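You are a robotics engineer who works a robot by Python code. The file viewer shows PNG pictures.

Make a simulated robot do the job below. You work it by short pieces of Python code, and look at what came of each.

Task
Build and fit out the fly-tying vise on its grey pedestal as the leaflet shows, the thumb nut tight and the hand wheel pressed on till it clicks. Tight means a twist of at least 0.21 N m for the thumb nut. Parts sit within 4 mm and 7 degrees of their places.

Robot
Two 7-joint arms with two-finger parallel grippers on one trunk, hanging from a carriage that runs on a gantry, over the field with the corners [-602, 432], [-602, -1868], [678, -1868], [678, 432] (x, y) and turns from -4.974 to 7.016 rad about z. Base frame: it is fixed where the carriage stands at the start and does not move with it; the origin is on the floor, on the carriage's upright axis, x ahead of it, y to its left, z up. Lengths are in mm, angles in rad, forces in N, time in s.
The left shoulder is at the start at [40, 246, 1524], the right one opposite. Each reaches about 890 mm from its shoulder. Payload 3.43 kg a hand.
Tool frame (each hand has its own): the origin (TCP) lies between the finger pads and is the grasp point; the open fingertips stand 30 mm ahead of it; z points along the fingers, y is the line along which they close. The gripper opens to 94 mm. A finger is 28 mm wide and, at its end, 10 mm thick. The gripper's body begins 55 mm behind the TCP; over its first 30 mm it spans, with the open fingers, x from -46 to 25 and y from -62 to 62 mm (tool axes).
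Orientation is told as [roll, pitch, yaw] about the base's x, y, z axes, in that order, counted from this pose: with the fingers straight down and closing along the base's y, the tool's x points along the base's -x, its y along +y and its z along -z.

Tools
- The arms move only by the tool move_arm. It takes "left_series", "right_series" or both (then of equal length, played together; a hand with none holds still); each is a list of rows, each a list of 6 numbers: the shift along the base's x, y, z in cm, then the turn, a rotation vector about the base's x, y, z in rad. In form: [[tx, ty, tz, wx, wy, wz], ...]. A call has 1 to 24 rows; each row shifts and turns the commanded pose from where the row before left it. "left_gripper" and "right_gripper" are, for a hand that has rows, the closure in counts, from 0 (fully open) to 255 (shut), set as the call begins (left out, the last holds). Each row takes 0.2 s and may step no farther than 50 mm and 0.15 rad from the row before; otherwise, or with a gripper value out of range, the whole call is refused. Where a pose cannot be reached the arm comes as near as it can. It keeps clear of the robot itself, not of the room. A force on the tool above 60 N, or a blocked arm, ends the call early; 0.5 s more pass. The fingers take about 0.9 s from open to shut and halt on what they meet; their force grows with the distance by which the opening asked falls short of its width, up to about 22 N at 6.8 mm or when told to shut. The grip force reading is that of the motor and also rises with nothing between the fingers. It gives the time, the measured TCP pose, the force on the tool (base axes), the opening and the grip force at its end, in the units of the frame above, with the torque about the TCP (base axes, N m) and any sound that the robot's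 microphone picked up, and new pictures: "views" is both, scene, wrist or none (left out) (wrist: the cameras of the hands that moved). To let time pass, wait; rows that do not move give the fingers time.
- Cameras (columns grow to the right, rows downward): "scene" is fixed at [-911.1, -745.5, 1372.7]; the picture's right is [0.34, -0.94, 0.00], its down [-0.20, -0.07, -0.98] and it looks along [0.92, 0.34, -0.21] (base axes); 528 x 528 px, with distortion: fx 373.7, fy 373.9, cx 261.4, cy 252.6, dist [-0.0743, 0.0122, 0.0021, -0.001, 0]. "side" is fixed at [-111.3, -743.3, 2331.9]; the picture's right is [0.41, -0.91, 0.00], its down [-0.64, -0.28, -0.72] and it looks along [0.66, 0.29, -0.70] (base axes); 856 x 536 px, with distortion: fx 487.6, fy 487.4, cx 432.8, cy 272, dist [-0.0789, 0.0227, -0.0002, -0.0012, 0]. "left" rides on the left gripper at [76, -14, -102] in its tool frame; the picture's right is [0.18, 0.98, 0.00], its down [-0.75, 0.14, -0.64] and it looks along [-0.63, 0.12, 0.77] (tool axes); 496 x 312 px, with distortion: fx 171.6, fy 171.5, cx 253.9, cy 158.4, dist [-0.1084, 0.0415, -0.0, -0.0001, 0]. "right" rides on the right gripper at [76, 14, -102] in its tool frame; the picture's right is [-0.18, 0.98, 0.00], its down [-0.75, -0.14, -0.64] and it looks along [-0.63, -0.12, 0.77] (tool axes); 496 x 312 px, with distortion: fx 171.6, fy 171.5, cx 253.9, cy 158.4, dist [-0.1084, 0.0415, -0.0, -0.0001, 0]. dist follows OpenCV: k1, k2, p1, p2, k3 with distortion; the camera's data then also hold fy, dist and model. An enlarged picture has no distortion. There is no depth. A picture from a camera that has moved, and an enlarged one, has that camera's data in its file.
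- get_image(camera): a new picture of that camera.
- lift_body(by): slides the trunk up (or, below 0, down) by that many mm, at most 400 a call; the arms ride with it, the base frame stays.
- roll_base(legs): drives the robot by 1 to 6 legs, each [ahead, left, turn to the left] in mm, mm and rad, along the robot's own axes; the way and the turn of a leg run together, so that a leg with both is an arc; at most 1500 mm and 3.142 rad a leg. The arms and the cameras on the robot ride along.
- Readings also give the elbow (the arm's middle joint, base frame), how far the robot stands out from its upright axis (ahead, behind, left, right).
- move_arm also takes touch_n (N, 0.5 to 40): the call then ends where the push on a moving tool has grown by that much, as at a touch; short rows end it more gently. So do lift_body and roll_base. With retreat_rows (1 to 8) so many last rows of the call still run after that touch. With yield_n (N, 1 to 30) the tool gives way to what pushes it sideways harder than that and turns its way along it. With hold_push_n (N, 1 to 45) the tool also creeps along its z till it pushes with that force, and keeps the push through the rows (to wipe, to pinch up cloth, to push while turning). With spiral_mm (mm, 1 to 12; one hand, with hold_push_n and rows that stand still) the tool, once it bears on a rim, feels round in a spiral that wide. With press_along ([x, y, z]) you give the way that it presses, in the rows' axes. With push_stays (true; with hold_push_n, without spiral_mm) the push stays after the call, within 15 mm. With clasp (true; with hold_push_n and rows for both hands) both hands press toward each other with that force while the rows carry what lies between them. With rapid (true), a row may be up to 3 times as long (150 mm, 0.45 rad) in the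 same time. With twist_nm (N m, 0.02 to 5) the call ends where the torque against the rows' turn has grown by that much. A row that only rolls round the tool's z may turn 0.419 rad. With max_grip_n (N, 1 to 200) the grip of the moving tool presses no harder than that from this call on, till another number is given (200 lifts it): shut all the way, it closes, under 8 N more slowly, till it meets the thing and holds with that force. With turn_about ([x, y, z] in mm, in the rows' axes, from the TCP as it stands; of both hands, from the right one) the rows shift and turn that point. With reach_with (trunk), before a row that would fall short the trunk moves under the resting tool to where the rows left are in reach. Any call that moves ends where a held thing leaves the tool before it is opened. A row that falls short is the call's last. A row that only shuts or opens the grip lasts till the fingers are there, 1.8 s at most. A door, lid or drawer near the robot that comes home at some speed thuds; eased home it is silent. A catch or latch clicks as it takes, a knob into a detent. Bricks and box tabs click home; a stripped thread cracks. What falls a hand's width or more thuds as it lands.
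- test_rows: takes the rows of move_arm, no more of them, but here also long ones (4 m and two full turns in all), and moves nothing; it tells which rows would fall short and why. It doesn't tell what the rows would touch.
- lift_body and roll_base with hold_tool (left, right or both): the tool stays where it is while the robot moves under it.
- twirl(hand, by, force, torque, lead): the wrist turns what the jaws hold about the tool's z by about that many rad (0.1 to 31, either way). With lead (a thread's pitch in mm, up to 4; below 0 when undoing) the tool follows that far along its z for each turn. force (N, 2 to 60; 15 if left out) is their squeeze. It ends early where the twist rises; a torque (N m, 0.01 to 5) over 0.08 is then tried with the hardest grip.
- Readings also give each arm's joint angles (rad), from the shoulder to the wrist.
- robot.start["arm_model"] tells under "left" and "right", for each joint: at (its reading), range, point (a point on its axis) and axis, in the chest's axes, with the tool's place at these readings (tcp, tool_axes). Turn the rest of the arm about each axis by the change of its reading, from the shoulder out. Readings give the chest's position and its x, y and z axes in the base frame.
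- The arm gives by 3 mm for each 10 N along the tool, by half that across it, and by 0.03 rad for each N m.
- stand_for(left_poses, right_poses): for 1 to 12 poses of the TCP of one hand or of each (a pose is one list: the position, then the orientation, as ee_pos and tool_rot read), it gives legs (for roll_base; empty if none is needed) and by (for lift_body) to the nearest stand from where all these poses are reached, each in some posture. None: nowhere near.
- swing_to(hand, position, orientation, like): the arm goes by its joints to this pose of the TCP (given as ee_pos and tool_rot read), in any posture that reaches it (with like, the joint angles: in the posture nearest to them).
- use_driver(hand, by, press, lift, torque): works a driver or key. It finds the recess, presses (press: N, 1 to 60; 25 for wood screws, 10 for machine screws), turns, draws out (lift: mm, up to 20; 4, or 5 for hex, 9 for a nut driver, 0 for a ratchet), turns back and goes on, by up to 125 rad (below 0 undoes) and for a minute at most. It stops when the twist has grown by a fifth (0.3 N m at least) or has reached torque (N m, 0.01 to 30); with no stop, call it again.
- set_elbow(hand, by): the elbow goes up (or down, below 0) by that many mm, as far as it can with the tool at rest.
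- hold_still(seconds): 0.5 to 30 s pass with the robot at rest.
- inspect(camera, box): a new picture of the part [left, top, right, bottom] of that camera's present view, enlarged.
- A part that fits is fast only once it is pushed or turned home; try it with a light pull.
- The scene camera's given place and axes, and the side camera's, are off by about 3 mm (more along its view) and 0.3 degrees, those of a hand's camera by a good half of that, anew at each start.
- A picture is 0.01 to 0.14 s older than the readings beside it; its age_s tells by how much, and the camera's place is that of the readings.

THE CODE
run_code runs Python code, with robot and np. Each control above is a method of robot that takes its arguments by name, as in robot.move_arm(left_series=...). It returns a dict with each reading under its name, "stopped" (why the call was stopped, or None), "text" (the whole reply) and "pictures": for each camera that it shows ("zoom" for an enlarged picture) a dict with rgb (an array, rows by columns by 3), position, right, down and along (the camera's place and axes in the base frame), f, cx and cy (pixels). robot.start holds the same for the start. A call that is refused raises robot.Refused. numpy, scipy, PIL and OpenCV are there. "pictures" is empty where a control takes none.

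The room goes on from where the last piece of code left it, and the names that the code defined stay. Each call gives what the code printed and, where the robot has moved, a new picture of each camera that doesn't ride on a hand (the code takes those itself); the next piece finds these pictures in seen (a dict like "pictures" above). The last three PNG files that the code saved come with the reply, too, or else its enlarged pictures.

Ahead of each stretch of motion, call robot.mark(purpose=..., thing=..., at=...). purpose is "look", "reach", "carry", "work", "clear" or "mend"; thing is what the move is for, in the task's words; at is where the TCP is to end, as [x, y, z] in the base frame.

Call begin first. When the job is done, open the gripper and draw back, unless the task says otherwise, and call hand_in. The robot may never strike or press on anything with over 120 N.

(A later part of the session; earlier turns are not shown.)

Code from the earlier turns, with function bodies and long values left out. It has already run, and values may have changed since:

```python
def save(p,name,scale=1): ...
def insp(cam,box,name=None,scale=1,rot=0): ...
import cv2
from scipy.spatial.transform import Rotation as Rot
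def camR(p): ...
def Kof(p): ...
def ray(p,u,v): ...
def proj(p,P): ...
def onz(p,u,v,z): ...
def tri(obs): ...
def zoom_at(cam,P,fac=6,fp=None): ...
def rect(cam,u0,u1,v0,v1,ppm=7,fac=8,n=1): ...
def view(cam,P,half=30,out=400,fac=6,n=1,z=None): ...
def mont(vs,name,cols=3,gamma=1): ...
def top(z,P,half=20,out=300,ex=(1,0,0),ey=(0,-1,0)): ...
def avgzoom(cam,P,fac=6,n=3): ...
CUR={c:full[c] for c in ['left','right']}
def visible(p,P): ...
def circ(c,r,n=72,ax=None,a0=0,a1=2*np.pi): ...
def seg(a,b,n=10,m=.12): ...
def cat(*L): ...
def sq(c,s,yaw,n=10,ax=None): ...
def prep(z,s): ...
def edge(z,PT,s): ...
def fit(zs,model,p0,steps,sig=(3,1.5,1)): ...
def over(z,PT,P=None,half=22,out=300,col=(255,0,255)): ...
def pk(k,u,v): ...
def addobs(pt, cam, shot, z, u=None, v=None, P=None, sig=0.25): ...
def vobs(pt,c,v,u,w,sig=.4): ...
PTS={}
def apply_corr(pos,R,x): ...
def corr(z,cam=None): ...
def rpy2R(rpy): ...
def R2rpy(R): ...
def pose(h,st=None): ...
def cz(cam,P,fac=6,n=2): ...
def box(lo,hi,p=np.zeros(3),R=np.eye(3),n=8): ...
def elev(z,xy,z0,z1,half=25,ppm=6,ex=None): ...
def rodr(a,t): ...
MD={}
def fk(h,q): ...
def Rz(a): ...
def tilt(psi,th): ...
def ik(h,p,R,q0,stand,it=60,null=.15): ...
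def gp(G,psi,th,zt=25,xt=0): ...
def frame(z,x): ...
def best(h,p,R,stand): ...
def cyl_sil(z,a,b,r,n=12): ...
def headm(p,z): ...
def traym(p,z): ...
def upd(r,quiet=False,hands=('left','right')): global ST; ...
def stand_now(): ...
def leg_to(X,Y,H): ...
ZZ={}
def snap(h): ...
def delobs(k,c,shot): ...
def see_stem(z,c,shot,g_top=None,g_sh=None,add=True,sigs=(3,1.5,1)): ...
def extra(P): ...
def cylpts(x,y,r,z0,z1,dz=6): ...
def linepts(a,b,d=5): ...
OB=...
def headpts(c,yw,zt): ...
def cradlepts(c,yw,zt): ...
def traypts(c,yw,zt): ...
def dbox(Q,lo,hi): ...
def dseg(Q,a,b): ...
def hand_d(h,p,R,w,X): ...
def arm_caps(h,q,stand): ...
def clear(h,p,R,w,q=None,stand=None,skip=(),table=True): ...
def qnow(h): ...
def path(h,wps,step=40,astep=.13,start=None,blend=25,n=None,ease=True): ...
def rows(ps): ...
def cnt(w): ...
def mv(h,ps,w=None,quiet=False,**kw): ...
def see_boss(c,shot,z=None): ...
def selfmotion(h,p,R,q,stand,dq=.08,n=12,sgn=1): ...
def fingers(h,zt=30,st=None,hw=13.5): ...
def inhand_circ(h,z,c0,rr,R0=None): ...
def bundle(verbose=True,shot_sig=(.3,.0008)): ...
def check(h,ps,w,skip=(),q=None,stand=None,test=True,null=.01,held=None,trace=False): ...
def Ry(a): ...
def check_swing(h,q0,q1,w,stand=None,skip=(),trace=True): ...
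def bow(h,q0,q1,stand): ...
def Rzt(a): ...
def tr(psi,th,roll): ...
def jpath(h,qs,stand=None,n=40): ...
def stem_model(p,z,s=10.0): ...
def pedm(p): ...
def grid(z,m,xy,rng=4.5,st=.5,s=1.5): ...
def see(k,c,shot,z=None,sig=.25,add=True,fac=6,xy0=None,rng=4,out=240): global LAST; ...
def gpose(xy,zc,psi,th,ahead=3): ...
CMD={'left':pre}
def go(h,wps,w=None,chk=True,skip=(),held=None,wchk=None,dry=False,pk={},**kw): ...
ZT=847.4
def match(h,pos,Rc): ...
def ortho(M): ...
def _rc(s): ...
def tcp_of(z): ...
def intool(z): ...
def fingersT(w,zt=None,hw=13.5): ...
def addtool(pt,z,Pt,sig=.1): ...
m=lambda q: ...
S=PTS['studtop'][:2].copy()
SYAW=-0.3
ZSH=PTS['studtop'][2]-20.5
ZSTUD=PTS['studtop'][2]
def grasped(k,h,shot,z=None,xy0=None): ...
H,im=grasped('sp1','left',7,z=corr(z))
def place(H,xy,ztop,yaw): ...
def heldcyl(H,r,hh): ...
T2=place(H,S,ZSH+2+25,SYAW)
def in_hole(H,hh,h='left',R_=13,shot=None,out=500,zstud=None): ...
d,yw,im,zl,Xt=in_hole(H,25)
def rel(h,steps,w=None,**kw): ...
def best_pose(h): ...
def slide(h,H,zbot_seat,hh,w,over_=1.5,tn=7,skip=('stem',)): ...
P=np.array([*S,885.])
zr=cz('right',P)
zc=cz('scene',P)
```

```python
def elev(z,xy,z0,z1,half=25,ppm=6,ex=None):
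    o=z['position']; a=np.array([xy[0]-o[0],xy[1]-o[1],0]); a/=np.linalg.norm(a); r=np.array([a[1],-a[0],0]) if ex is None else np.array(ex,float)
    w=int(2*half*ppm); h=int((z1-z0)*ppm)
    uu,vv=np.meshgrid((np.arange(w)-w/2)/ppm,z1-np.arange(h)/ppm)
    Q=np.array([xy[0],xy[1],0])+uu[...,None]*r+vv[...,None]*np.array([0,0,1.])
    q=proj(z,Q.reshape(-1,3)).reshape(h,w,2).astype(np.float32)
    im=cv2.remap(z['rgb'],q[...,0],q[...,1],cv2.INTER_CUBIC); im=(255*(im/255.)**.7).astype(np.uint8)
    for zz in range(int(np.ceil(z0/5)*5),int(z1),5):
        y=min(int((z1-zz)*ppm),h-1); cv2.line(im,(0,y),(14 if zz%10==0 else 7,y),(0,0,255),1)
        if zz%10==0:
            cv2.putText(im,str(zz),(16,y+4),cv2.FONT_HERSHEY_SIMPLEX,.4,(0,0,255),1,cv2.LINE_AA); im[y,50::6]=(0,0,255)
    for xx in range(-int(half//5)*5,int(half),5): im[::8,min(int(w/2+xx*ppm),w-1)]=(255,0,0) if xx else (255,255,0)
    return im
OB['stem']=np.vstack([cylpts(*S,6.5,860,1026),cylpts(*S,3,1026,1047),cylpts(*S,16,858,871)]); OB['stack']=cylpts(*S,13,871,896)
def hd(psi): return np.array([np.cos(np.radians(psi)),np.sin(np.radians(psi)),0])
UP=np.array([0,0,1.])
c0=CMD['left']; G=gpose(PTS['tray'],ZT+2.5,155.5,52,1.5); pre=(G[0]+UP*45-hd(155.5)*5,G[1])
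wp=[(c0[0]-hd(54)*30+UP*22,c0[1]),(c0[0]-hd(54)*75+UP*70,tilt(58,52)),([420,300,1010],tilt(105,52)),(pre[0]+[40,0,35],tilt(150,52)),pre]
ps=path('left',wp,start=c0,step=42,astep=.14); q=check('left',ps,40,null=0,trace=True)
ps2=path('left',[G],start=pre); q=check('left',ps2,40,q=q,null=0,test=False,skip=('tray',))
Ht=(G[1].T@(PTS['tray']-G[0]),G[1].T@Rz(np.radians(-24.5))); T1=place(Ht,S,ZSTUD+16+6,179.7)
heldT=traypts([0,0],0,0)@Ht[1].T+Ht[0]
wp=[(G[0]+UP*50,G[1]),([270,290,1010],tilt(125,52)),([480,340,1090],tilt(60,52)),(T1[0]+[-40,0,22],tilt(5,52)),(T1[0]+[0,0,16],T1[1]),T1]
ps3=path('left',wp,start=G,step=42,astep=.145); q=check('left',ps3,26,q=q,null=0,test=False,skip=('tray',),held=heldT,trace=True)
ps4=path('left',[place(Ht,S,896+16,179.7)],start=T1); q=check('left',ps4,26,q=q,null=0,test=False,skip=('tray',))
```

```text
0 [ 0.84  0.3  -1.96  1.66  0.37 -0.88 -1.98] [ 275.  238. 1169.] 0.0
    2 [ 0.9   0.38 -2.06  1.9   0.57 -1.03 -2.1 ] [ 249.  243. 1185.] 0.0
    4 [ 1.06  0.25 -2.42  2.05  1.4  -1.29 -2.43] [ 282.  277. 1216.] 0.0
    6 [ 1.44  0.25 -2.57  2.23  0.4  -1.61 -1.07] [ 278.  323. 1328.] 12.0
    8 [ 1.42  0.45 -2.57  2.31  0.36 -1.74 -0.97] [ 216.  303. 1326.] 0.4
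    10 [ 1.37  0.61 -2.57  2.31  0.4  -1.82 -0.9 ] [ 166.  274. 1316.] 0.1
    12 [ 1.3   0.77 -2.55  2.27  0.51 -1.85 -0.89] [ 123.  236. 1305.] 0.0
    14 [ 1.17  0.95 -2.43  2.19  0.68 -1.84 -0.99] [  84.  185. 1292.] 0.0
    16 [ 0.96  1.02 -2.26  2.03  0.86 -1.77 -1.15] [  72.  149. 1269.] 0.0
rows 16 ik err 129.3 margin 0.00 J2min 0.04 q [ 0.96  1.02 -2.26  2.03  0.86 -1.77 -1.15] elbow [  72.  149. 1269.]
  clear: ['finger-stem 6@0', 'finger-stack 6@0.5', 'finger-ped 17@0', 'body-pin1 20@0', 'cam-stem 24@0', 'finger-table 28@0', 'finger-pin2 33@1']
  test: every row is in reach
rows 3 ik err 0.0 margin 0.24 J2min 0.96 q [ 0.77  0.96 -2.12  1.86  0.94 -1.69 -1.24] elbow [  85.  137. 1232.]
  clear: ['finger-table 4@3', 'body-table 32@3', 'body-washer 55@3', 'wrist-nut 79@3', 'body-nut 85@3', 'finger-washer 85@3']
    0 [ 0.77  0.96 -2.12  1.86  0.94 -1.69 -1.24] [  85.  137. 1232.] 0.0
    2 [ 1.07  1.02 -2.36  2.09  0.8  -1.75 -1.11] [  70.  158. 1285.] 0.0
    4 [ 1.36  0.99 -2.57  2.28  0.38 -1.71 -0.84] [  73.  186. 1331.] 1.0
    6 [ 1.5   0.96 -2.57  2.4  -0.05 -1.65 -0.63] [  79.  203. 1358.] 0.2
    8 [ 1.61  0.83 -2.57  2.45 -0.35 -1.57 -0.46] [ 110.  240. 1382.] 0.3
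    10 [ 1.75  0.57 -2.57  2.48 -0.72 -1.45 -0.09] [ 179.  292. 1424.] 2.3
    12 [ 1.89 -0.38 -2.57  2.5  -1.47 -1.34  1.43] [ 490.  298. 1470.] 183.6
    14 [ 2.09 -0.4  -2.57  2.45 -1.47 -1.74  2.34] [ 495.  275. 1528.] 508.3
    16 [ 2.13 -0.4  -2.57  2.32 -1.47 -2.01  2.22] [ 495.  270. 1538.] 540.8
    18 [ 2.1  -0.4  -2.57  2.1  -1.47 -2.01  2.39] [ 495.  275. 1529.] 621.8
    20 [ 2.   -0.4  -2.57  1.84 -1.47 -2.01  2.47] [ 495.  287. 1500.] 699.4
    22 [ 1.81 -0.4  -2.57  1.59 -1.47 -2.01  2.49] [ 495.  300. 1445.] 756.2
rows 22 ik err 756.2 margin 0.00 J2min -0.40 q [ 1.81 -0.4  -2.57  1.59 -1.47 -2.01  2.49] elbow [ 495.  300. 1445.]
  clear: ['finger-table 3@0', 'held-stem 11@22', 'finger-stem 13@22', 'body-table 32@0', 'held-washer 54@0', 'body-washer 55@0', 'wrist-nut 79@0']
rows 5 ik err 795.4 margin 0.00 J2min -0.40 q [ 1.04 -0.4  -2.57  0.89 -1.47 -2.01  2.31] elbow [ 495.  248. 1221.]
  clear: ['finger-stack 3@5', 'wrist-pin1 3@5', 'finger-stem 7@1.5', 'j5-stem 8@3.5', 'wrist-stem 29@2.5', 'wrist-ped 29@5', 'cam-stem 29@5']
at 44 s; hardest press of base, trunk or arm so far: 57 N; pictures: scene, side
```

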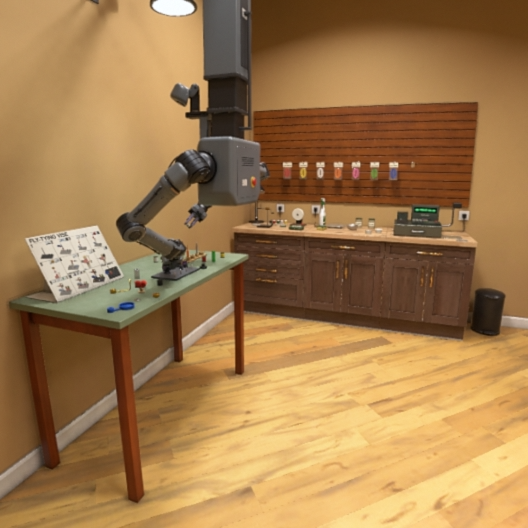

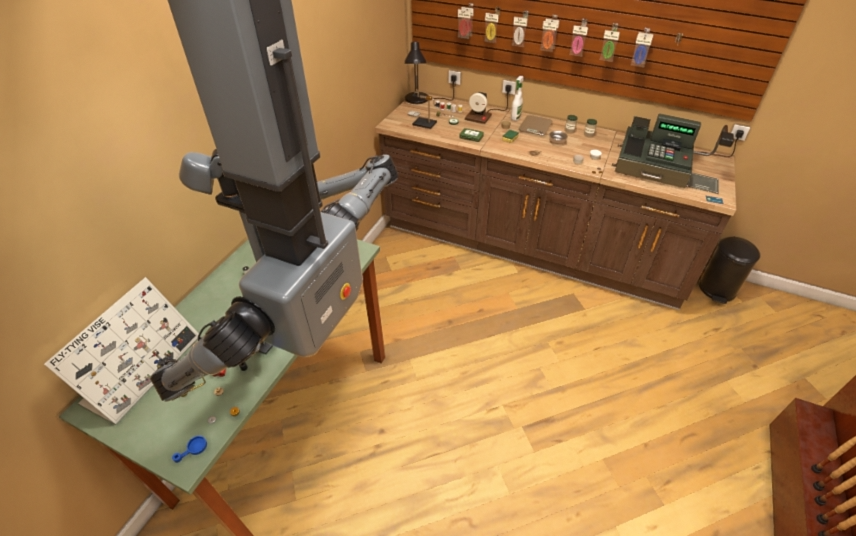

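```python
def qik(h,pr,g,null=0.,stand=None):
    q,e,m,P=ik(h,pr[0],pr[1],g,stand_now() if stand is None else stand,null=null); 
    if e>.5: print('IK FAIL',e)
    return q
q0=qnow('left'); stand=stand_now()
for psi in(135,):
    G=gpose(PTS['tray'],ZT+2.5,psi,52,1.5); pre=(G[0]+UP*45-hd(psi)*5,G[1])
    A=(c0[0]-hd(54)*30+UP*22,c0[1]); B=(c0[0]-hd(54)*65+UP*65+[-15,10,0],tilt(50,52))
    qB=qik('left',B,q0); qpre=qik('left',pre,[.3,1.2,-1.5,2.,.4,-1.2,-1.3]); print(qB,qpre)
    wp=[A,B]+jpath('left',[qB,qpre]); ps=path('left',wp,start=c0,step=42,astep=.14); print(np.array([p for p,R in ps]).round()[::2].tolist()); q=check('left',ps,40,null=0,trace=True)
    ps2=path('left',[G],start=pre); q=check('left',ps2,40,q=q,null=0,test=False,skip=('tray',))
    Ht=(G[1].T@(PTS['tray']-G[0]),G[1].T@Rz(np.radians(-24.5))); T1=place(Ht,S,ZSTUD+16+6,179.7)
    heldT=traypts([0,0],0,0)@Ht[1].T+Ht[0]
    A=(G[0]+UP*50,G[1]); qA=qik('left',A,q); B=(T1[0]+[-35,0,25],T1[1]); qB=qik('left',B,[1.2,.6,-1.5,1.8,-.8,.1,-2.1]); print(qA,qB)
    wp=[A]+jpath('left',[qA,qB])+[(T1[0]+[0,0,16],T1[1]),T1]
    ps3=path('left',wp,start=G,step=42,astep=.145); print(np.array([p for p,R in ps3]).round()[::2].tolist()); print([round(np.degrees(np.arccos((R@Ht[1])[2,2]))) for p,R in ps3]); q=check('left',ps3,26,q=q,null=0,test=False,skip=('tray',),held=heldT,trace=True)
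    ps4=path('left',[place(Ht,S,896+16,179.7)],start=T1); q=check('left',ps4,26,q=q,null=0,test=False,skip=('tray',))
```

```text
IK FAIL 5.17578492988917
[ 0.95  0.51 -2.04  2.03  0.45 -0.95 -2.09] [-0.26  0.9  -0.94  2.03  1.47 -0.98 -2.56]
[[690.0, 361.0, 905.0], [657.0, 329.0, 946.0], [619.0, 333.0, 975.0], [572.0, 352.0, 971.0], [500.0, 360.0, 955.0], [421.0, 353.0, 938.0], [344.0, 334.0, 926.0], [270.0, 305.0, 920.0], [198.0, 269.0, 923.0]]
    0 [ 0.84  0.3  -1.96  1.66  0.37 -0.88 -1.98] [ 275.  238. 1169.] 0.0
    2 [ 0.91  0.42 -2.02  1.91  0.46 -0.95 -2.06] [ 234.  242. 1191.] 0.0
    4 [ 0.92  0.53 -2.03  2.03  0.59 -0.97 -2.05] [ 200.  232. 1201.] 0.0
    6 [ 0.87  0.58 -2.02  2.03  0.79 -1.02 -2.02] [ 184.  216. 1195.] 0.0
    8 [ 0.82  0.66 -2.04  2.02  1.01 -1.09 -2.01] [ 162.  197. 1195.] 0.0
    10 [ 0.78  0.74 -2.07  2.02  1.22 -1.14 -2.04] [ 140.  177. 1197.] 0.0
    12 [ 0.74  0.81 -2.1   2.01  1.44 -1.2  -2.12] [ 121.  158. 1201.] 0.0
    14 [ 0.34  0.92 -1.65  2.01  1.47 -1.11 -2.35] [  96.   71. 1181.] 21.6
    16 [-0.16  0.92 -1.07  2.03  1.47 -1.   -2.53] [  94.  -23. 1172.] 9.5
rows 17 ik err 23.8 margin 0.00 J2min 0.34 q [-0.25  0.91 -0.95  2.03  1.47 -0.98 -2.55] elbow [  97.  -42. 1172.]
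  clear: ['finger-stem 6@0', 'finger-stack 6@0.5', 'finger-cradle 14@11', 'finger-ped 17@0', 'body-pin1 20@0', 'cam-stem 24@0', 'finger-table 28@0']
  test: every row is in reach
rows 3 ik err 1.5 margin 0.00 J2min 0.86 q [-0.25  0.86 -0.94  1.88  1.3  -0.94 -2.36] elbow [ 107.  -44. 1162.]
  clear: ['finger-table 3@3', 'body-table 32@3', 'body-washer 72@3', 'finger-washer 89@3', 'wrist-table 92@3', 'body-nut 95@3', 'j5-table 138@0']
[-0.26  0.91 -0.93  2.05  1.47 -0.99 -2.56] [ 1.27  0.52 -1.51  1.71 -0.86  0.37 -2.29]
[[177.0, 263.0, 880.0], [189.0, 279.0, 933.0], [239.0, 341.0, 948.0], [296.0, 393.0, 968.0], [358.0, 439.0, 991.0], [428.0, 468.0, 1019.0], [499.0, 484.0, 1046.0], [565.0, 485.0, 1070.0], [620.0, 470.0, 1088.0], [656.0, 446.0, 1098.0], [672.0, 419.0, 1102.0], [667.0, 394.0, 1106.0], [677.0, 377.0, 1100.0]]
code59:16: RuntimeWarning: invalid value encountered in arccos
  ps3=path('left',wp,start=G,step=42,astep=.145); print(np.array([p for p,R in ps3]).round()[::2].tolist()); print([round(np.degrees(np.arccos((R@Ht[1])[2,2]))) for p,R in ps3]); q=check('left',ps3,26,q=q,null=0,test=False,skip=('tray',),held=heldT,trace=True)
Traceback (most recent call last):
  File "code59", line 16, in <module>
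    ps3=path('left',wp,start=G,step=42,astep=.145); print(np.array([p for p,R in ps3]).round()[::2].tolist()); print([round(np.degrees(np.arccos((R@Ht[1])[2,2]))) for p,R in ps3]); q=check('left',ps3,26,q=q,null=0,test=False,skip=('tray',),held=heldT,trace=True)
                                                                                                                      ~~~~~^^^^^^^^^^^^^^^^^^^^^^^^^^^^^^^^^^^^^^^
ValueError: cannot convert float NaN to integer
at 44 s; hardest press of base, trunk or arm so far: 57 N; pictures: scene, side
```

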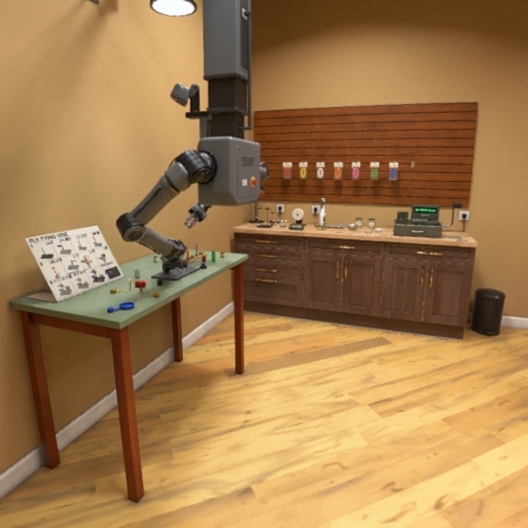

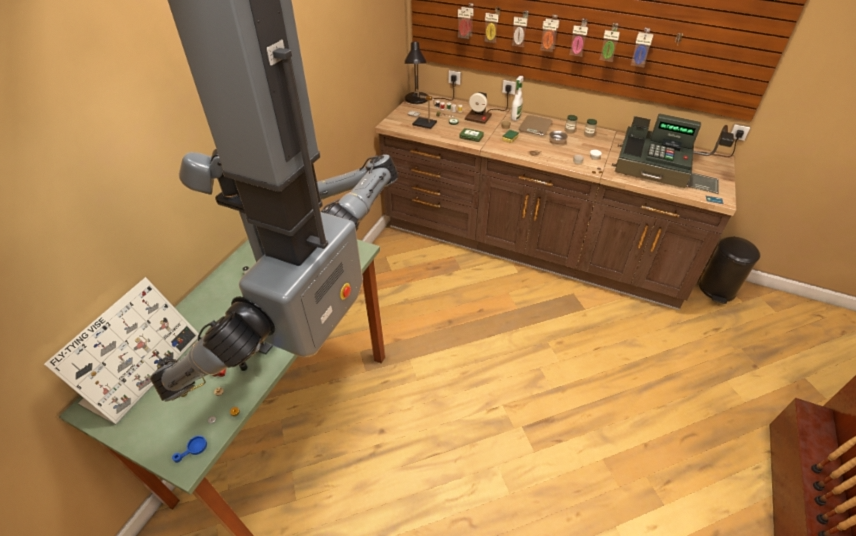

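```python
rng_=np.random.default_rng(0)
def family(h,pr,n=40,stand=None):
    m=MD[h]; out=[]; stand=stand_now() if stand is None else stand
    for i in range(n):
        g=np.array([rng_.uniform(-.3,1.6),rng_.uniform(.2,1.4),rng_.uniform(-2.3,-.5),rng_.uniform(1.2,2.2),rng_.uniform(-1.2,1.2),rng_.uniform(-1.6,.5),rng_.uniform(-2.8,0)])
        q,e,mg,P=ik(h,pr[0],pr[1],g,stand,it=30,null=0)
        if e<.5 and mg>.05 and all(np.abs(q-o).max()>.25 for o in out): out.append(q)
    return sorted(out,key=lambda q:q[4])
for psi,th in((110,50),(130,50),(155,50)):
    G=gpose(PTS['tray'],ZT+2.5,psi,th,1.5); print(psi,'grasp')
    for q in family('left',G,25): print('   ',q)
    print(psi,'lifted')
    for q in family('left',(G[0]+UP*50,G[1]),25): print('   ',q)
```

```text
110 grasp
    [-0.79  0.37  0.1   1.99  0.19 -0.45 -2.62]
    [-0.58  1.06 -0.62  1.96  0.75 -0.61 -2.15]
    [-0.36  1.17 -0.93  1.95  0.85 -0.66 -2.05]
    [-0.15  1.22 -1.2   1.94  0.91 -0.7  -1.99]
    [ 0.09  1.24 -1.5   1.93  0.97 -0.73 -1.94]
    [ 0.31  1.24 -1.76  1.93  1.02 -0.77 -1.89]
    [ 0.65  1.2  -2.18  1.92  1.1  -0.83 -1.81]
    [ 0.87  1.14 -2.47  1.91  1.16 -0.88 -1.74]
110 lifted
    [-0.35  1.31 -0.97  2.11  0.91 -0.74 -2.05]
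    [-0.1   1.34 -1.26  2.11  0.97 -0.76 -2.01]
    [ 0.23  1.36 -1.64  2.1   1.02 -0.79 -1.97]
    [ 0.66  1.33 -2.13  2.1   1.09 -0.82 -1.92]
130 grasp
    [ 0.06  1.06 -1.4   1.91  1.24 -1.04 -2.07]
    [ 0.44  1.08 -1.88  1.9   1.31 -1.15 -1.92]
    [ 0.7   1.04 -2.22  1.9   1.33 -1.22 -1.79]
130 lifted
    [-0.51  0.86 -0.59  2.1   1.14 -0.91 -2.49]
    [-0.24  1.05 -0.99  2.09  1.3  -1.01 -2.35]
    [-0.01  1.12 -1.29  2.08  1.38 -1.07 -2.28]
155 grasp
    [ 0.19  0.97 -1.01  1.87 -1.03 -1.65  0.04]
    [ 0.28  1.05 -1.21  1.91 -0.59 -1.62 -0.26]
    [ 0.36  1.08 -1.36  1.93 -0.29 -1.61 -0.46]
    [ 0.48  1.09 -1.59  1.93  0.11 -1.61 -0.73]
    [ 0.61  1.05 -1.84  1.91  0.58 -1.62 -1.05]
    [ 0.74  0.95 -2.11  1.85  1.14 -1.67 -1.43]
    [-0.36  0.26 -0.35  1.82  1.37 -0.78 -2.88]
155 lifted
    [-0.14  0.84 -0.46  2.01 -1.26 -1.78 -0.09]
    [ 0.07  1.11 -0.93  2.08 -0.46 -1.69 -0.5 ]
    [ 0.31  1.17 -1.3   2.09 -0.04 -1.68 -0.73]
    [ 0.51  1.18 -1.58  2.09  0.24 -1.68 -0.88]
    [ 0.76  1.14 -1.94  2.07  0.61 -1.7  -1.09]
    [ 1.06  0.95 -2.44  2.02  1.24 -1.78 -1.41]
at 44 s; hardest press of base, trunk or arm so far: 57 N; pictures: none, as the robot has not moved
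```

```python
def level(W,th,dz=0):
    out=[]; n=len(W)
    for i,(p,R) in enumerate(W):
        psi=np.degrees(np.arctan2(R[1,2],R[0,2])); out.append((p+UP*dz*np.sin(np.pi*(i+1)/n),tilt(psi,th)))
    return out
def traypts(c,yw,zt):
    d=np.array([np.cos(yw),np.sin(yw),0]); n=np.array([d[1],-d[0],0]); a=np.array([c[0],c[1],zt-10])
    return np.vstack([cylpts(c[0],c[1],13,zt-16,zt),cylpts(*(np.array(c[:2])+66*d[:2]),30,zt-16,zt-2),linepts(a+6*n+12*d,a+6*n+38*d,2),linepts(a-6*n+12*d,a-6*n+38*d,2)])
OB['tray']=traypts(PTS['tray'],np.radians(-24.5),PTS['tray'][2])
psi=118; th=51
G=gpose(PTS['tray'],ZT+3,psi,th,1.5); pre=(G[0]+UP*40-hd(psi)*4,G[1])
A=(c0[0]-hd(54)*28+UP*22,c0[1]); B=(c0[0]-hd(54)*55+UP*60+[-25,12,0],tilt(52,52))
wp=[A,B,([470,330,985],tilt(70,51)),([290,300,965],tilt(100,51)),(pre[0]+[12,0,12],tilt(116,51)),pre]; ps=path('left',wp,start=c0,step=42,astep=.14); q=check('left',ps,38,null=0,trace=True)
ps2=path('left',[G],start=pre); q=check('left',ps2,36,q=q,null=0,test=False)
Ht=(G[1].T@(PTS['tray']-G[0]),G[1].T@Rz(np.radians(-24.5))); T1=place(Ht,S,ZSTUD+16+6,179.7)
heldT=traypts([0,0],0,0)@Ht[1].T+Ht[0]
wp=[(G[0]+UP*45,G[1]),([260,350,975],tilt(88,th)),([420,430,1040],tilt(45,th)),([580,430,1090],tilt(0,th)),(T1[0]+[-20,12,22],tilt(-33,th)),(T1[0]+[0,0,14],T1[1]),T1]
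ps3=path('left',wp,start=G,step=44,astep=.148); q=check('left',ps3,26,q=q,null=0,test=False,skip=('tray',),held=heldT,trace=True)
ps4=path('left',[place(Ht,S,896+16,179.7)],start=T1); q=check('left',ps4,26,q=q,null=0,test=False,skip=('tray',))
```

```text
0 [ 0.84  0.3  -1.96  1.66  0.37 -0.88 -1.98] [ 275.  238. 1169.] 0.0
    2 [ 0.91  0.43 -2.02  1.91  0.45 -0.95 -2.06] [ 232.  241. 1191.] 0.0
    4 [ 0.96  0.62 -2.09  2.09  0.61 -0.98 -2.14] [ 173.  227. 1218.] 0.0
    6 [ 0.97  0.79 -2.16  2.19  0.81 -0.98 -2.24] [ 125.  199. 1238.] 0.0
    8 [ 0.91  0.91 -2.21  2.24  1.09 -0.96 -2.35] [  94.  164. 1244.] 0.0
    10 [ 0.83  1.01 -2.23  2.23  1.3  -0.96 -2.37] [  73.  132. 1249.] 0.0
    12 [ 0.78  1.11 -2.24  2.19  1.38 -0.96 -2.26] [  55.  104. 1262.] 0.0
    14 [ 0.73  1.19 -2.26  2.09  1.38 -0.97 -2.05] [  43.   82. 1274.] 0.0
rows 15 ik err 0.0 margin 0.07 J2min 0.34 q [ 0.72  1.19 -2.26  2.05  1.34 -0.99 -1.96] elbow [  42.   81. 1274.]
  clear: ['finger-stem 5@0', 'finger-stack 5@0.5', 'finger-ped 17@0', 'body-pin1 20@0', 'cam-stem 24@0', 'finger-table 28@0', 'finger-tray 28@15']
  test: every row is in reach
rows 3 ik err 0.0 margin 0.13 J2min 1.11 q [ 0.69  1.11 -2.25  1.91  1.25 -0.99 -1.82] elbow [  54.   91. 1254.]
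  clear: ['finger-table 3@3', 'finger-tray 5@2.5', 'body-tray 22@3', 'body-table 34@3', 'body-washer 86@3', 'wrist-table 97@3', 'finger-washer 104@2']
    0 [ 0.69  1.11 -2.25  1.91  1.25 -0.99 -1.82] [  54.   91. 1254.] 0.0
    2 [ 0.79  1.23 -2.25  2.1   1.21 -0.94 -1.97] [  36.   79. 1289.] 0.0
    4 [ 0.95  1.31 -2.22  2.16  0.84 -0.8  -1.94] [  27.   78. 1318.] 0.0
    6 [ 1.1   1.32 -2.16  2.18  0.48 -0.66 -1.9 ] [  26.   86. 1334.] 0.0
    8 [ 1.24  1.26 -2.1   2.17  0.18 -0.52 -1.86] [  33.  114. 1341.] 0.0
    10 [ 1.36  1.14 -2.04  2.1  -0.06 -0.32 -1.83] [  51.  158. 1349.] 0.0
    12 [ 1.43  1.01 -2.02  2.03 -0.19 -0.13 -1.86] [  76.  198. 1357.] 0.0
    14 [ 1.5   0.84 -1.99  1.93 -0.29  0.09 -1.91] [ 113.  242. 1368.] 0.0
    16 [ 1.55  0.66 -1.98  1.79 -0.37  0.32 -1.99] [ 163.  283. 1381.] 0.0
    18 [ 1.59  0.48 -2.    1.67 -0.42  0.53 -2.1 ] [ 215.  311. 1393.] 0.0
    20 [ 1.62  0.26 -2.04  1.51 -0.46  0.75 -2.23] [ 286.  332. 1402.] 0.0
rows 21 ik err 0.0 margin 0.18 J2min 0.22 q [ 1.6   0.22 -2.05  1.47 -0.45  0.76 -2.26] elbow [ 300.  334. 1394.]
  clear: ['finger-table 3@0', 'held-stem 11@21', 'finger-stem 13@21', 'body-table 34@0', 'held-washer 54@0', 'held-cradle 77@7.5', 'finger-cradle 83@8']
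rows 5 ik err 0.0 margin 0.36 J2min 0.05 q [ 1.32  0.05 -2.21  1.08 -0.34  0.81 -2.42] elbow [ 355.  322. 1295.]
  clear: ['finger-stack 4@5', 'finger-stem 7@2.5', 'cam-stem 27@5', 'body-stem 36@4', 'finger-ped 41@5', 'finger-table 52@5', 'finger-pin2 69@4']
at 44 s; hardest press of base, trunk or arm so far: 57 N; pictures: scene, side
```

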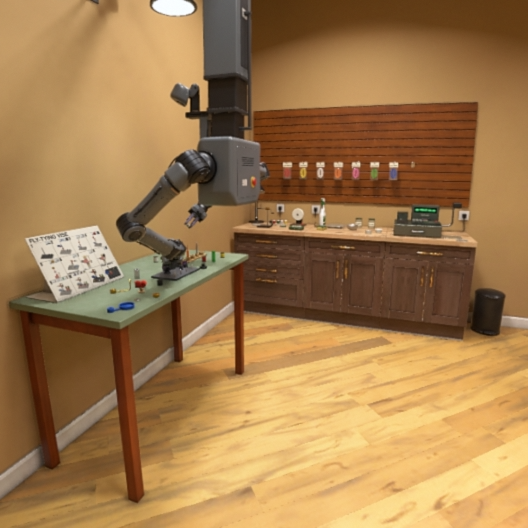

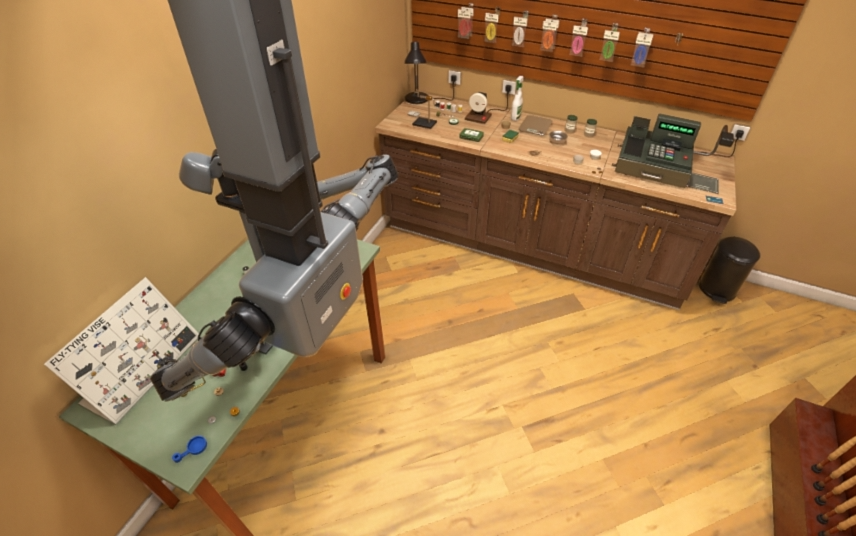

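```python
psi=115; th=51
G=gpose(PTS['tray'],ZT+3,psi,th,1.5); pre=(G[0]+UP*32-hd(psi)*3,G[1])
robot.mark(purpose='clear',thing='first black spacer',at=B[0].tolist())
r=mv('left',[[0]*6],37,quiet=True); print(r['left_opening'])
robot.mark(purpose='reach',thing='blue tray',at=G[0].tolist())
wp=[A,B,([470,335,985],tilt(68,51)),([290,305,960],tilt(96,51)),(pre[0]+[12,2,12],tilt(113,51)),pre]
r=go('left',wp,pk=dict(step=42,astep=.14))
ims=[see(k,'left',8,rng=3) for k in['tray']]+[see_boss('right',8)]
zz=cz('right',[*S,890]); ims.append(view(None,[*S,885],30,240,z=zz)['rgb'])
mont(ims,'a.png',3,.7); save(snap('left'),'b.png',2); delobs('boss','right',8)
```

```text
37.1
rows 15 ik err 0.0 margin 0.18 J2min 0.34 q [ 0.71  1.21 -2.25  2.02  1.26 -0.93 -1.92] elbow [  40.   77. 1277.]
  clear: ['finger-stack 5@0.5', 'finger-stem 5@0', 'finger-ped 17@0', 'body-pin1 20@0', 'finger-tray 20@15', 'cam-stem 24@0', 'finger-table 28@0']
  test: every row is in reach
t=48.2 stopped=None
  left [174.1 254.2 913.5] rpy [0.005, 0.896, -1.133] F [-0.1, 0.3, 0.4] T [-0.01, 0.01, 0.02] open 37.1 grip 0.1 
     q [ 0.55  1.23 -2.05  2.03  1.24 -0.89 -1.97] elbow [37.1, 58.4, 1269.1]
  text: left joints allow a turn about the tool's z of: [1.047, -5.061] | hardest press of base, trunk or arm so far: 57 N
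  off [ 0.6  -3.97  0.6 ] rot mrad [ 6.66 -0.35 -2.43]
tray left d [-0.52  0.54] [ 12.92  10.97 -24.98] 0.3
boss [ 3.34 -3.15] 0.1412512392889802
at 48 s; hardest press of base, trunk or arm so far: 57 N; pictures: scene, side, a.png, b.png
```

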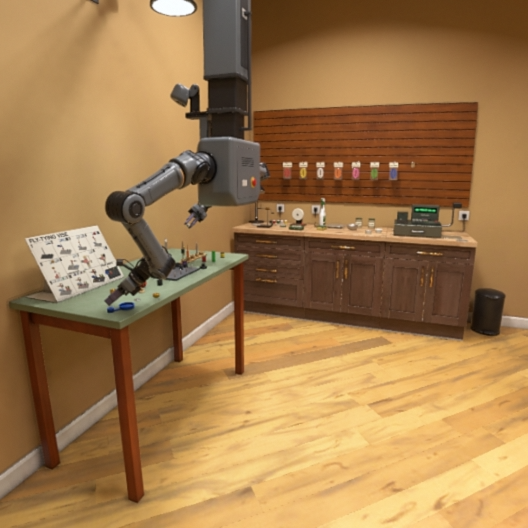

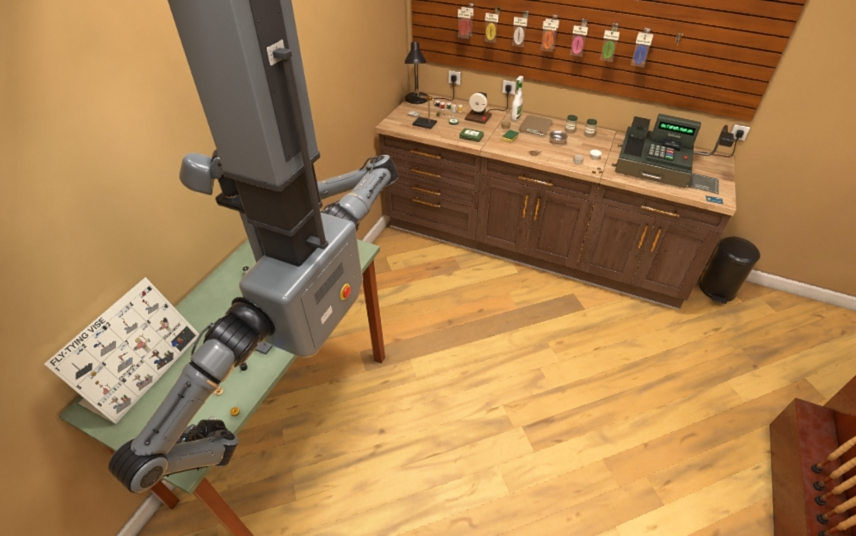

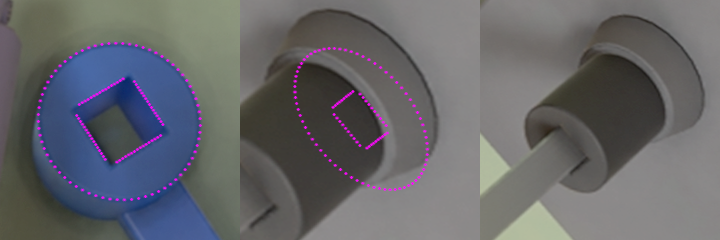

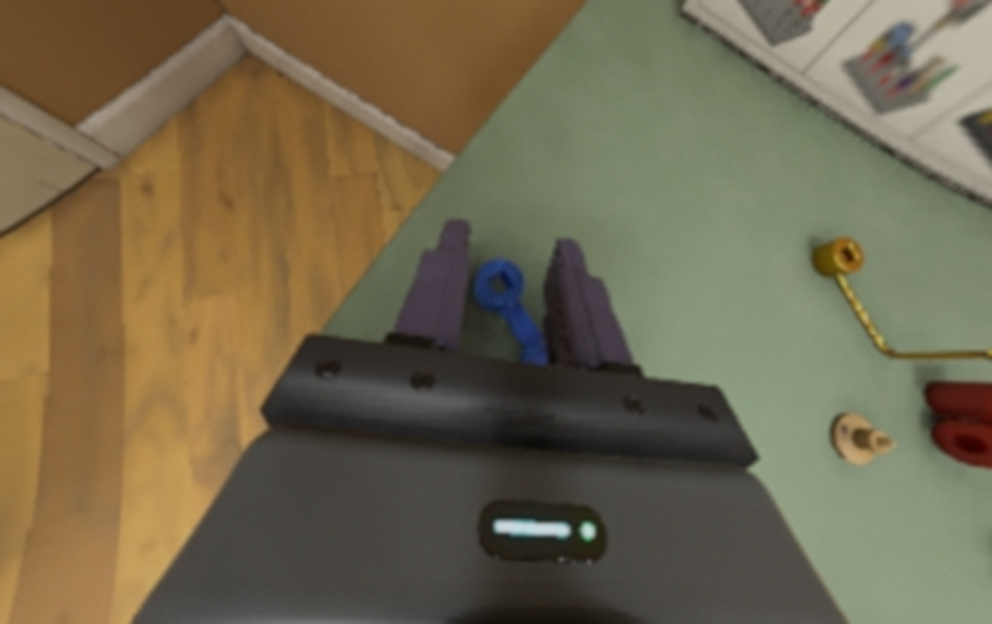

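```python
def servo(h,target,z):
    """commanded pose that takes the hand from where picture z has it to the target (as measured in that picture)"""
    pc,Rc=tcp_of(z); p,R=CMD[h]; print('  cam pose - cmd',pc-p,1000*Rot.from_matrix(Rc@R.T).as_rotvec())
    return p+(target[0]-pc),target[1]@Rc.T@R
z=ZZ['tray','left',8]; G=gpose(LAST[:2],ZT+3,psi,th,1.5); Gc=servo('left',G,z)
r=go('left',[Gc],pk=dict(step=12))
im=see('tray','left',9,rng=2,out=400); z=ZZ['tray','left',9]; pc,Rc=tcp_of(z); print('want',G[1].T@(np.array([*LAST[:2],PTS['tray'][2]])-gpose(LAST[:2],ZT+3,psi,th,1.5)[0]),'have',Rc.T@(np.array([*LAST[:2],PTS['tray'][2]])-pc))
if not r['stopped'] and abs((Rc.T@(np.array([*LAST[:2],PTS['tray'][2]])-pc))[1])<2.5:
    r=mv('left',[[0]*6],0); H,im2=grasped('tray','left',10); mont([im,im2],'a.png',2,.7)
```

```text
cam pose - cmd [ 0.37 -2.36  0.21] [ 4.85  1.36 -1.04]
rows 4 ik err 0.0 margin 0.24 J2min 1.18 q [ 0.54  1.18 -2.04  1.92  1.15 -0.9  -1.85] elbow [  45.   66. 1257.]
  clear: ['finger-table 3@4', 'finger-tray 5@4', 'body-tray 22@4', 'body-table 34@4', 'body-washer 89@4', 'wrist-table 98@4', 'finger-washer 105@2.5']
  test: every row is in reach
t=49.2 stopped=None
  left [170.1 262.9 879.5] rpy [0.003, 0.887, -1.135] F [-0.3, -0.6, -0.3] T [-0.01, -0.01, 0.01] open 37.1 grip 0.0 
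     q [ 0.53  1.18 -2.03  1.92  1.15 -0.89 -1.85] elbow [46.5, 64.6, 1254.7]
  text: left joints allow a turn about the tool's z of: [1.222, -5.061] | hardest press of base, trunk or arm so far: 57 N
  off [-1.24 -0.89 -1.19] rot mrad [ 2.83 -1.68 -3.9 ]
tray left d [ 0.43 -0.15] [ 13.02  11.22 -24.9 ] 0.29
want [-4.49 -0.   22.57] have [-5.11 -0.28 20.77]
t=50.0 stopped=None
  left [170.1 262.8 879.6] rpy [0.003, 0.885, -1.135] F [-0.3, 0.5, -0.7] T [0.0, 0.0, -0.02] open 24.8 grip 21.7 
     q [ 0.53  1.18 -2.03  1.92  1.15 -0.89 -1.85] elbow [46.5, 64.6, 1254.7]
  text: left joints allow a turn about the tool's z of: [1.222, -5.061] | hardest press of base, trunk or arm so far: 57 N
tray left d [ 0.71 -0.09] [ 13.    11.02 -24.67] 0.27
in tool [-5.24  0.07 20.88]
at 50 s; hardest press of base, trunk or arm so far: 57 N; pictures: scene, side, a.png
```

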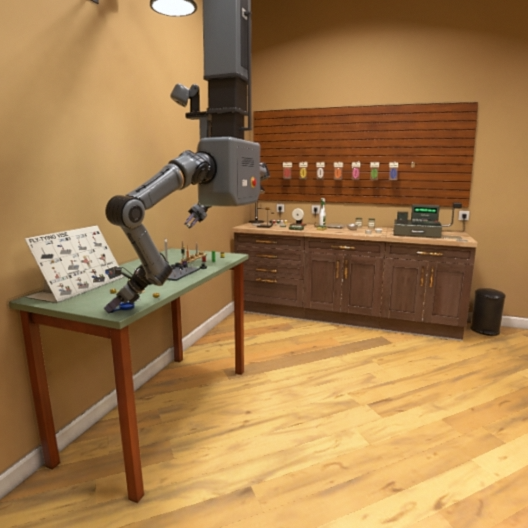

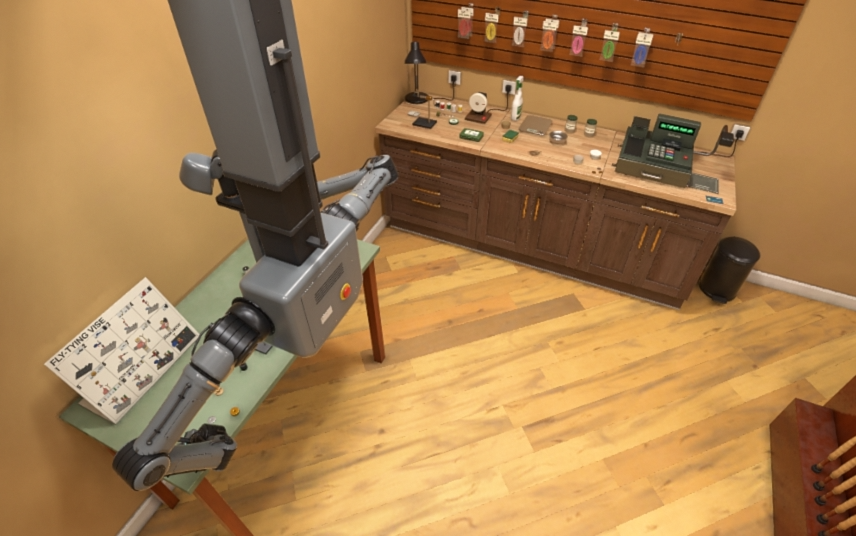

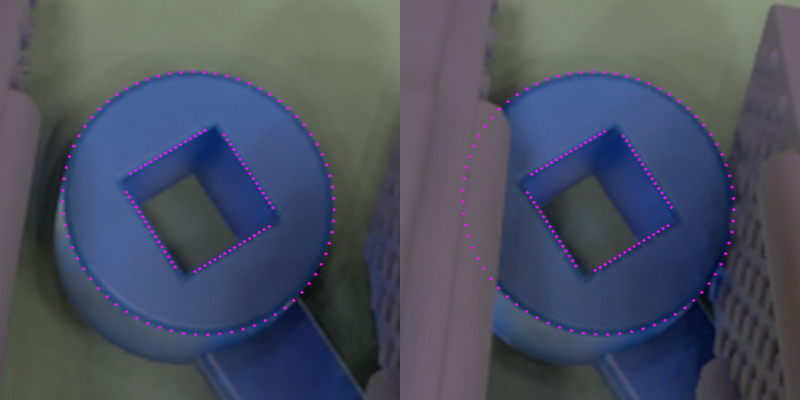

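```python
OB.pop('tray',None)
T1=place(H,S,ZSTUD+16+6,180+SYAW); heldT=traypts([0,0],0,0)@H[1].T+H[0]; c0=CMD['left']
wp=[(c0[0]+UP*45,c0[1]),([260,350,975],tilt(85,th)),([420,430,1040],tilt(42,th)),([580,430,1090],tilt(-3,th)),(T1[0]+[-20,12,22],tilt(-36,th)),(T1[0]+[0,0,14],T1[1]),T1]
robot.mark(purpose='carry',thing='blue tray',at=place(H,S,896+16,180+SYAW)[0].tolist())
r=go('left',wp,held=heldT,pk=dict(step=42,astep=.14))
def part_pose(H,h='left',R_=13,out=400):
    snap(h); pc,Rc=tcp_of(corr(CUR[h],h)); X=pc+Rc@H[0]; z=cz(h,X,6,2); Rp=Rc@H[1]; ax=(Rp[:,0],Rp[:,1])
    m=lambda p:cat(circ(X+p[0]*ax[0]+p[1]*ax[1],R_,ax=ax),sq(X+p[0]*ax[0]+p[1]*ax[1],p[3],np.radians(p[2]),20,ax=ax))
    p,s=fit(z,m,[0,0,0,11.2],[.3,.3,1,.1],sig=(4,2,1.5)); Xt=X+p[0]*ax[0]+p[1]*ax[1]; print('slip',p,'top',Xt,'score %.2f'%s)
    return Xt,Rp,over(z,m(p),P=Xt,half=18,out=out)
Xt,Rp,im=part_pose(H)
P=np.array([*S,ZSTUD+5]); zr=cz('right',P); zc=cz('scene',P)
mont([im,elev(zr,S,ZSTUD-20,ZSTUD+30,25,8)],'a.png',2,.8)
def trayw(z,c,Rp):
    d=Rp[:,0]; ax=(Rp[:,0],Rp[:,1]); u=Rp[:,2]
    return cat(circ(c,13,ax=ax),circ(c-16*u,13,ax=ax),circ(c+66*d-2*u,30,ax=ax),circ(c+66*d-16*u,30,ax=ax))
save(over(zc,trayw(zc,Xt,Rp),P=Xt+[-40,0,-10],half=70,out=700),'b.png')
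```

```text
rows 22 ik err 0.0 margin 0.30 J2min 0.21 q [ 1.52  0.21 -1.9   1.4  -0.7   0.76 -2.44] elbow [ 305.  334. 1369.]
  clear: ['finger-table 3@0', 'held-stem 11@22', 'finger-stem 13@22', 'body-table 34@0', 'held-washer 54@0', 'held-cradle 78@8', 'finger-cradle 83@8']
  test: every row is in reach
t=54.9 stopped=None
  left [ 688.3  379.  1086.7] rpy [-0.006, 0.886, 2.43] F [0.1, 0.4, -0.1] T [0.0, 0.0, 0.03] open 24.8 grip 21.9 
     q [ 1.5   0.22 -1.89  1.4  -0.72  0.74 -2.46] elbow [304.0, 333.1, 1366.9]
  text: left joints allow a turn about the tool's z of: [1.222, -5.76] | hardest press of base, trunk or arm so far: 57 N
  off [-0.1  -0.99  0.82] rot mrad [ 4.51 -2.72  3.29]
slip [-0.28  0.22 -0.98 11.11] top [ 698.04  370.37 1068.92] score 0.38
at 55 s; hardest press of base, trunk or arm so far: 57 N; pictures: scene, side, a.png, b.png
```

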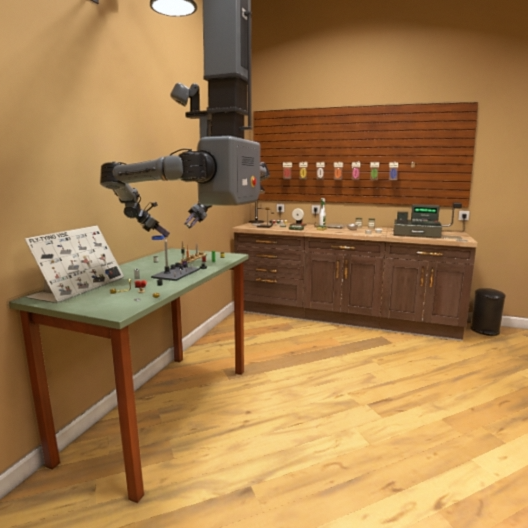

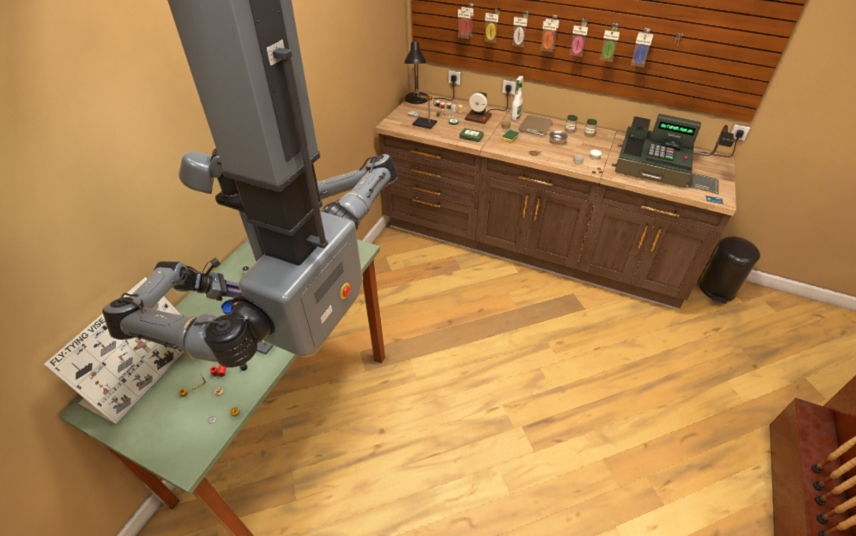

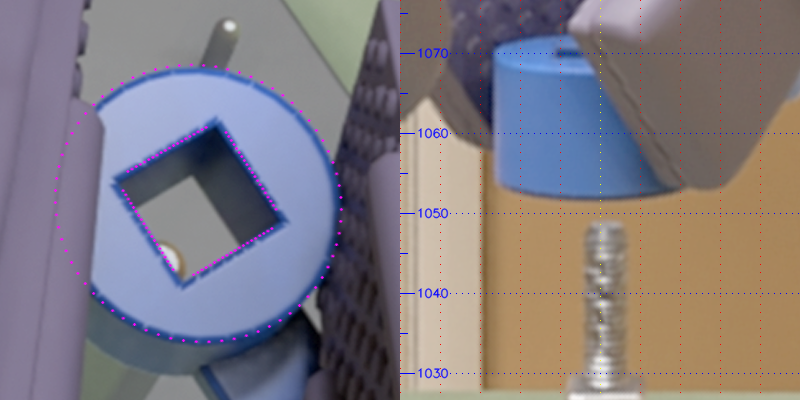

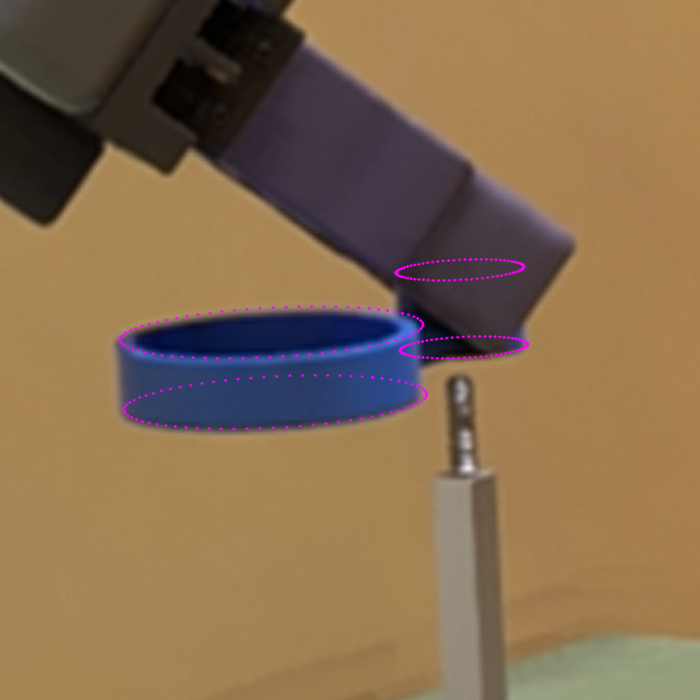

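```python
def turn_about_part(h,H,dxyz,dyaw):
    p,R=CMD[h]; X=p+R@H[0]; R2=Rz(np.radians(dyaw))@R; return X+np.array(dxyz)-R2@H[0],R2
T2=turn_about_part('left',H,[S[0]-Xt[0],S[1]-Xt[1],ZSH+2+16-Xt[2]],0.7)
r=go('left',[T2],chk=False,pk=dict(step=8))
d,yw,im,zl,Xt=in_hole(H,16)
P=np.array([*S,ZSH]); zr=cz('right',P); zc=cz('scene',P)
mont([im,elev(zr,S,ZSH-25,ZSH+35,25,8),elev(zc,S,ZSH-25,ZSH+35,25,8)],'a.png',3,.8)
```

```text
t=56.1 stopped=None
  left [ 687.9  379.5 1060.6] rpy [-0.004, 0.884, 2.441] F [0.0, -0.5, -0.5] T [0.0, -0.01, 0.02] open 24.8 grip 22.0 
     q [ 1.47  0.2  -1.91  1.36 -0.7   0.74 -2.48] elbow [308.2, 333.9, 1354.7]
  text: left joints allow a turn about the tool's z of: [1.047, -5.934] | hardest press of base, trunk or arm so far: 57 N
  off [-0.45 -1.52 -0.49] rot mrad [ 4.86 -0.32  0.52]
slip [-0.32  0.23 -0.55 11.26] top [ 699.39  371.56 1044.33] yaw -180.25 lean [-0.11 -0.19] | stud [699.69 370.82] score 0.38 0.52 | stud - hole [ 0.27 -0.79]
at 56 s; hardest press of base, trunk or arm so far: 57 N; pictures: scene, side, a.png
```

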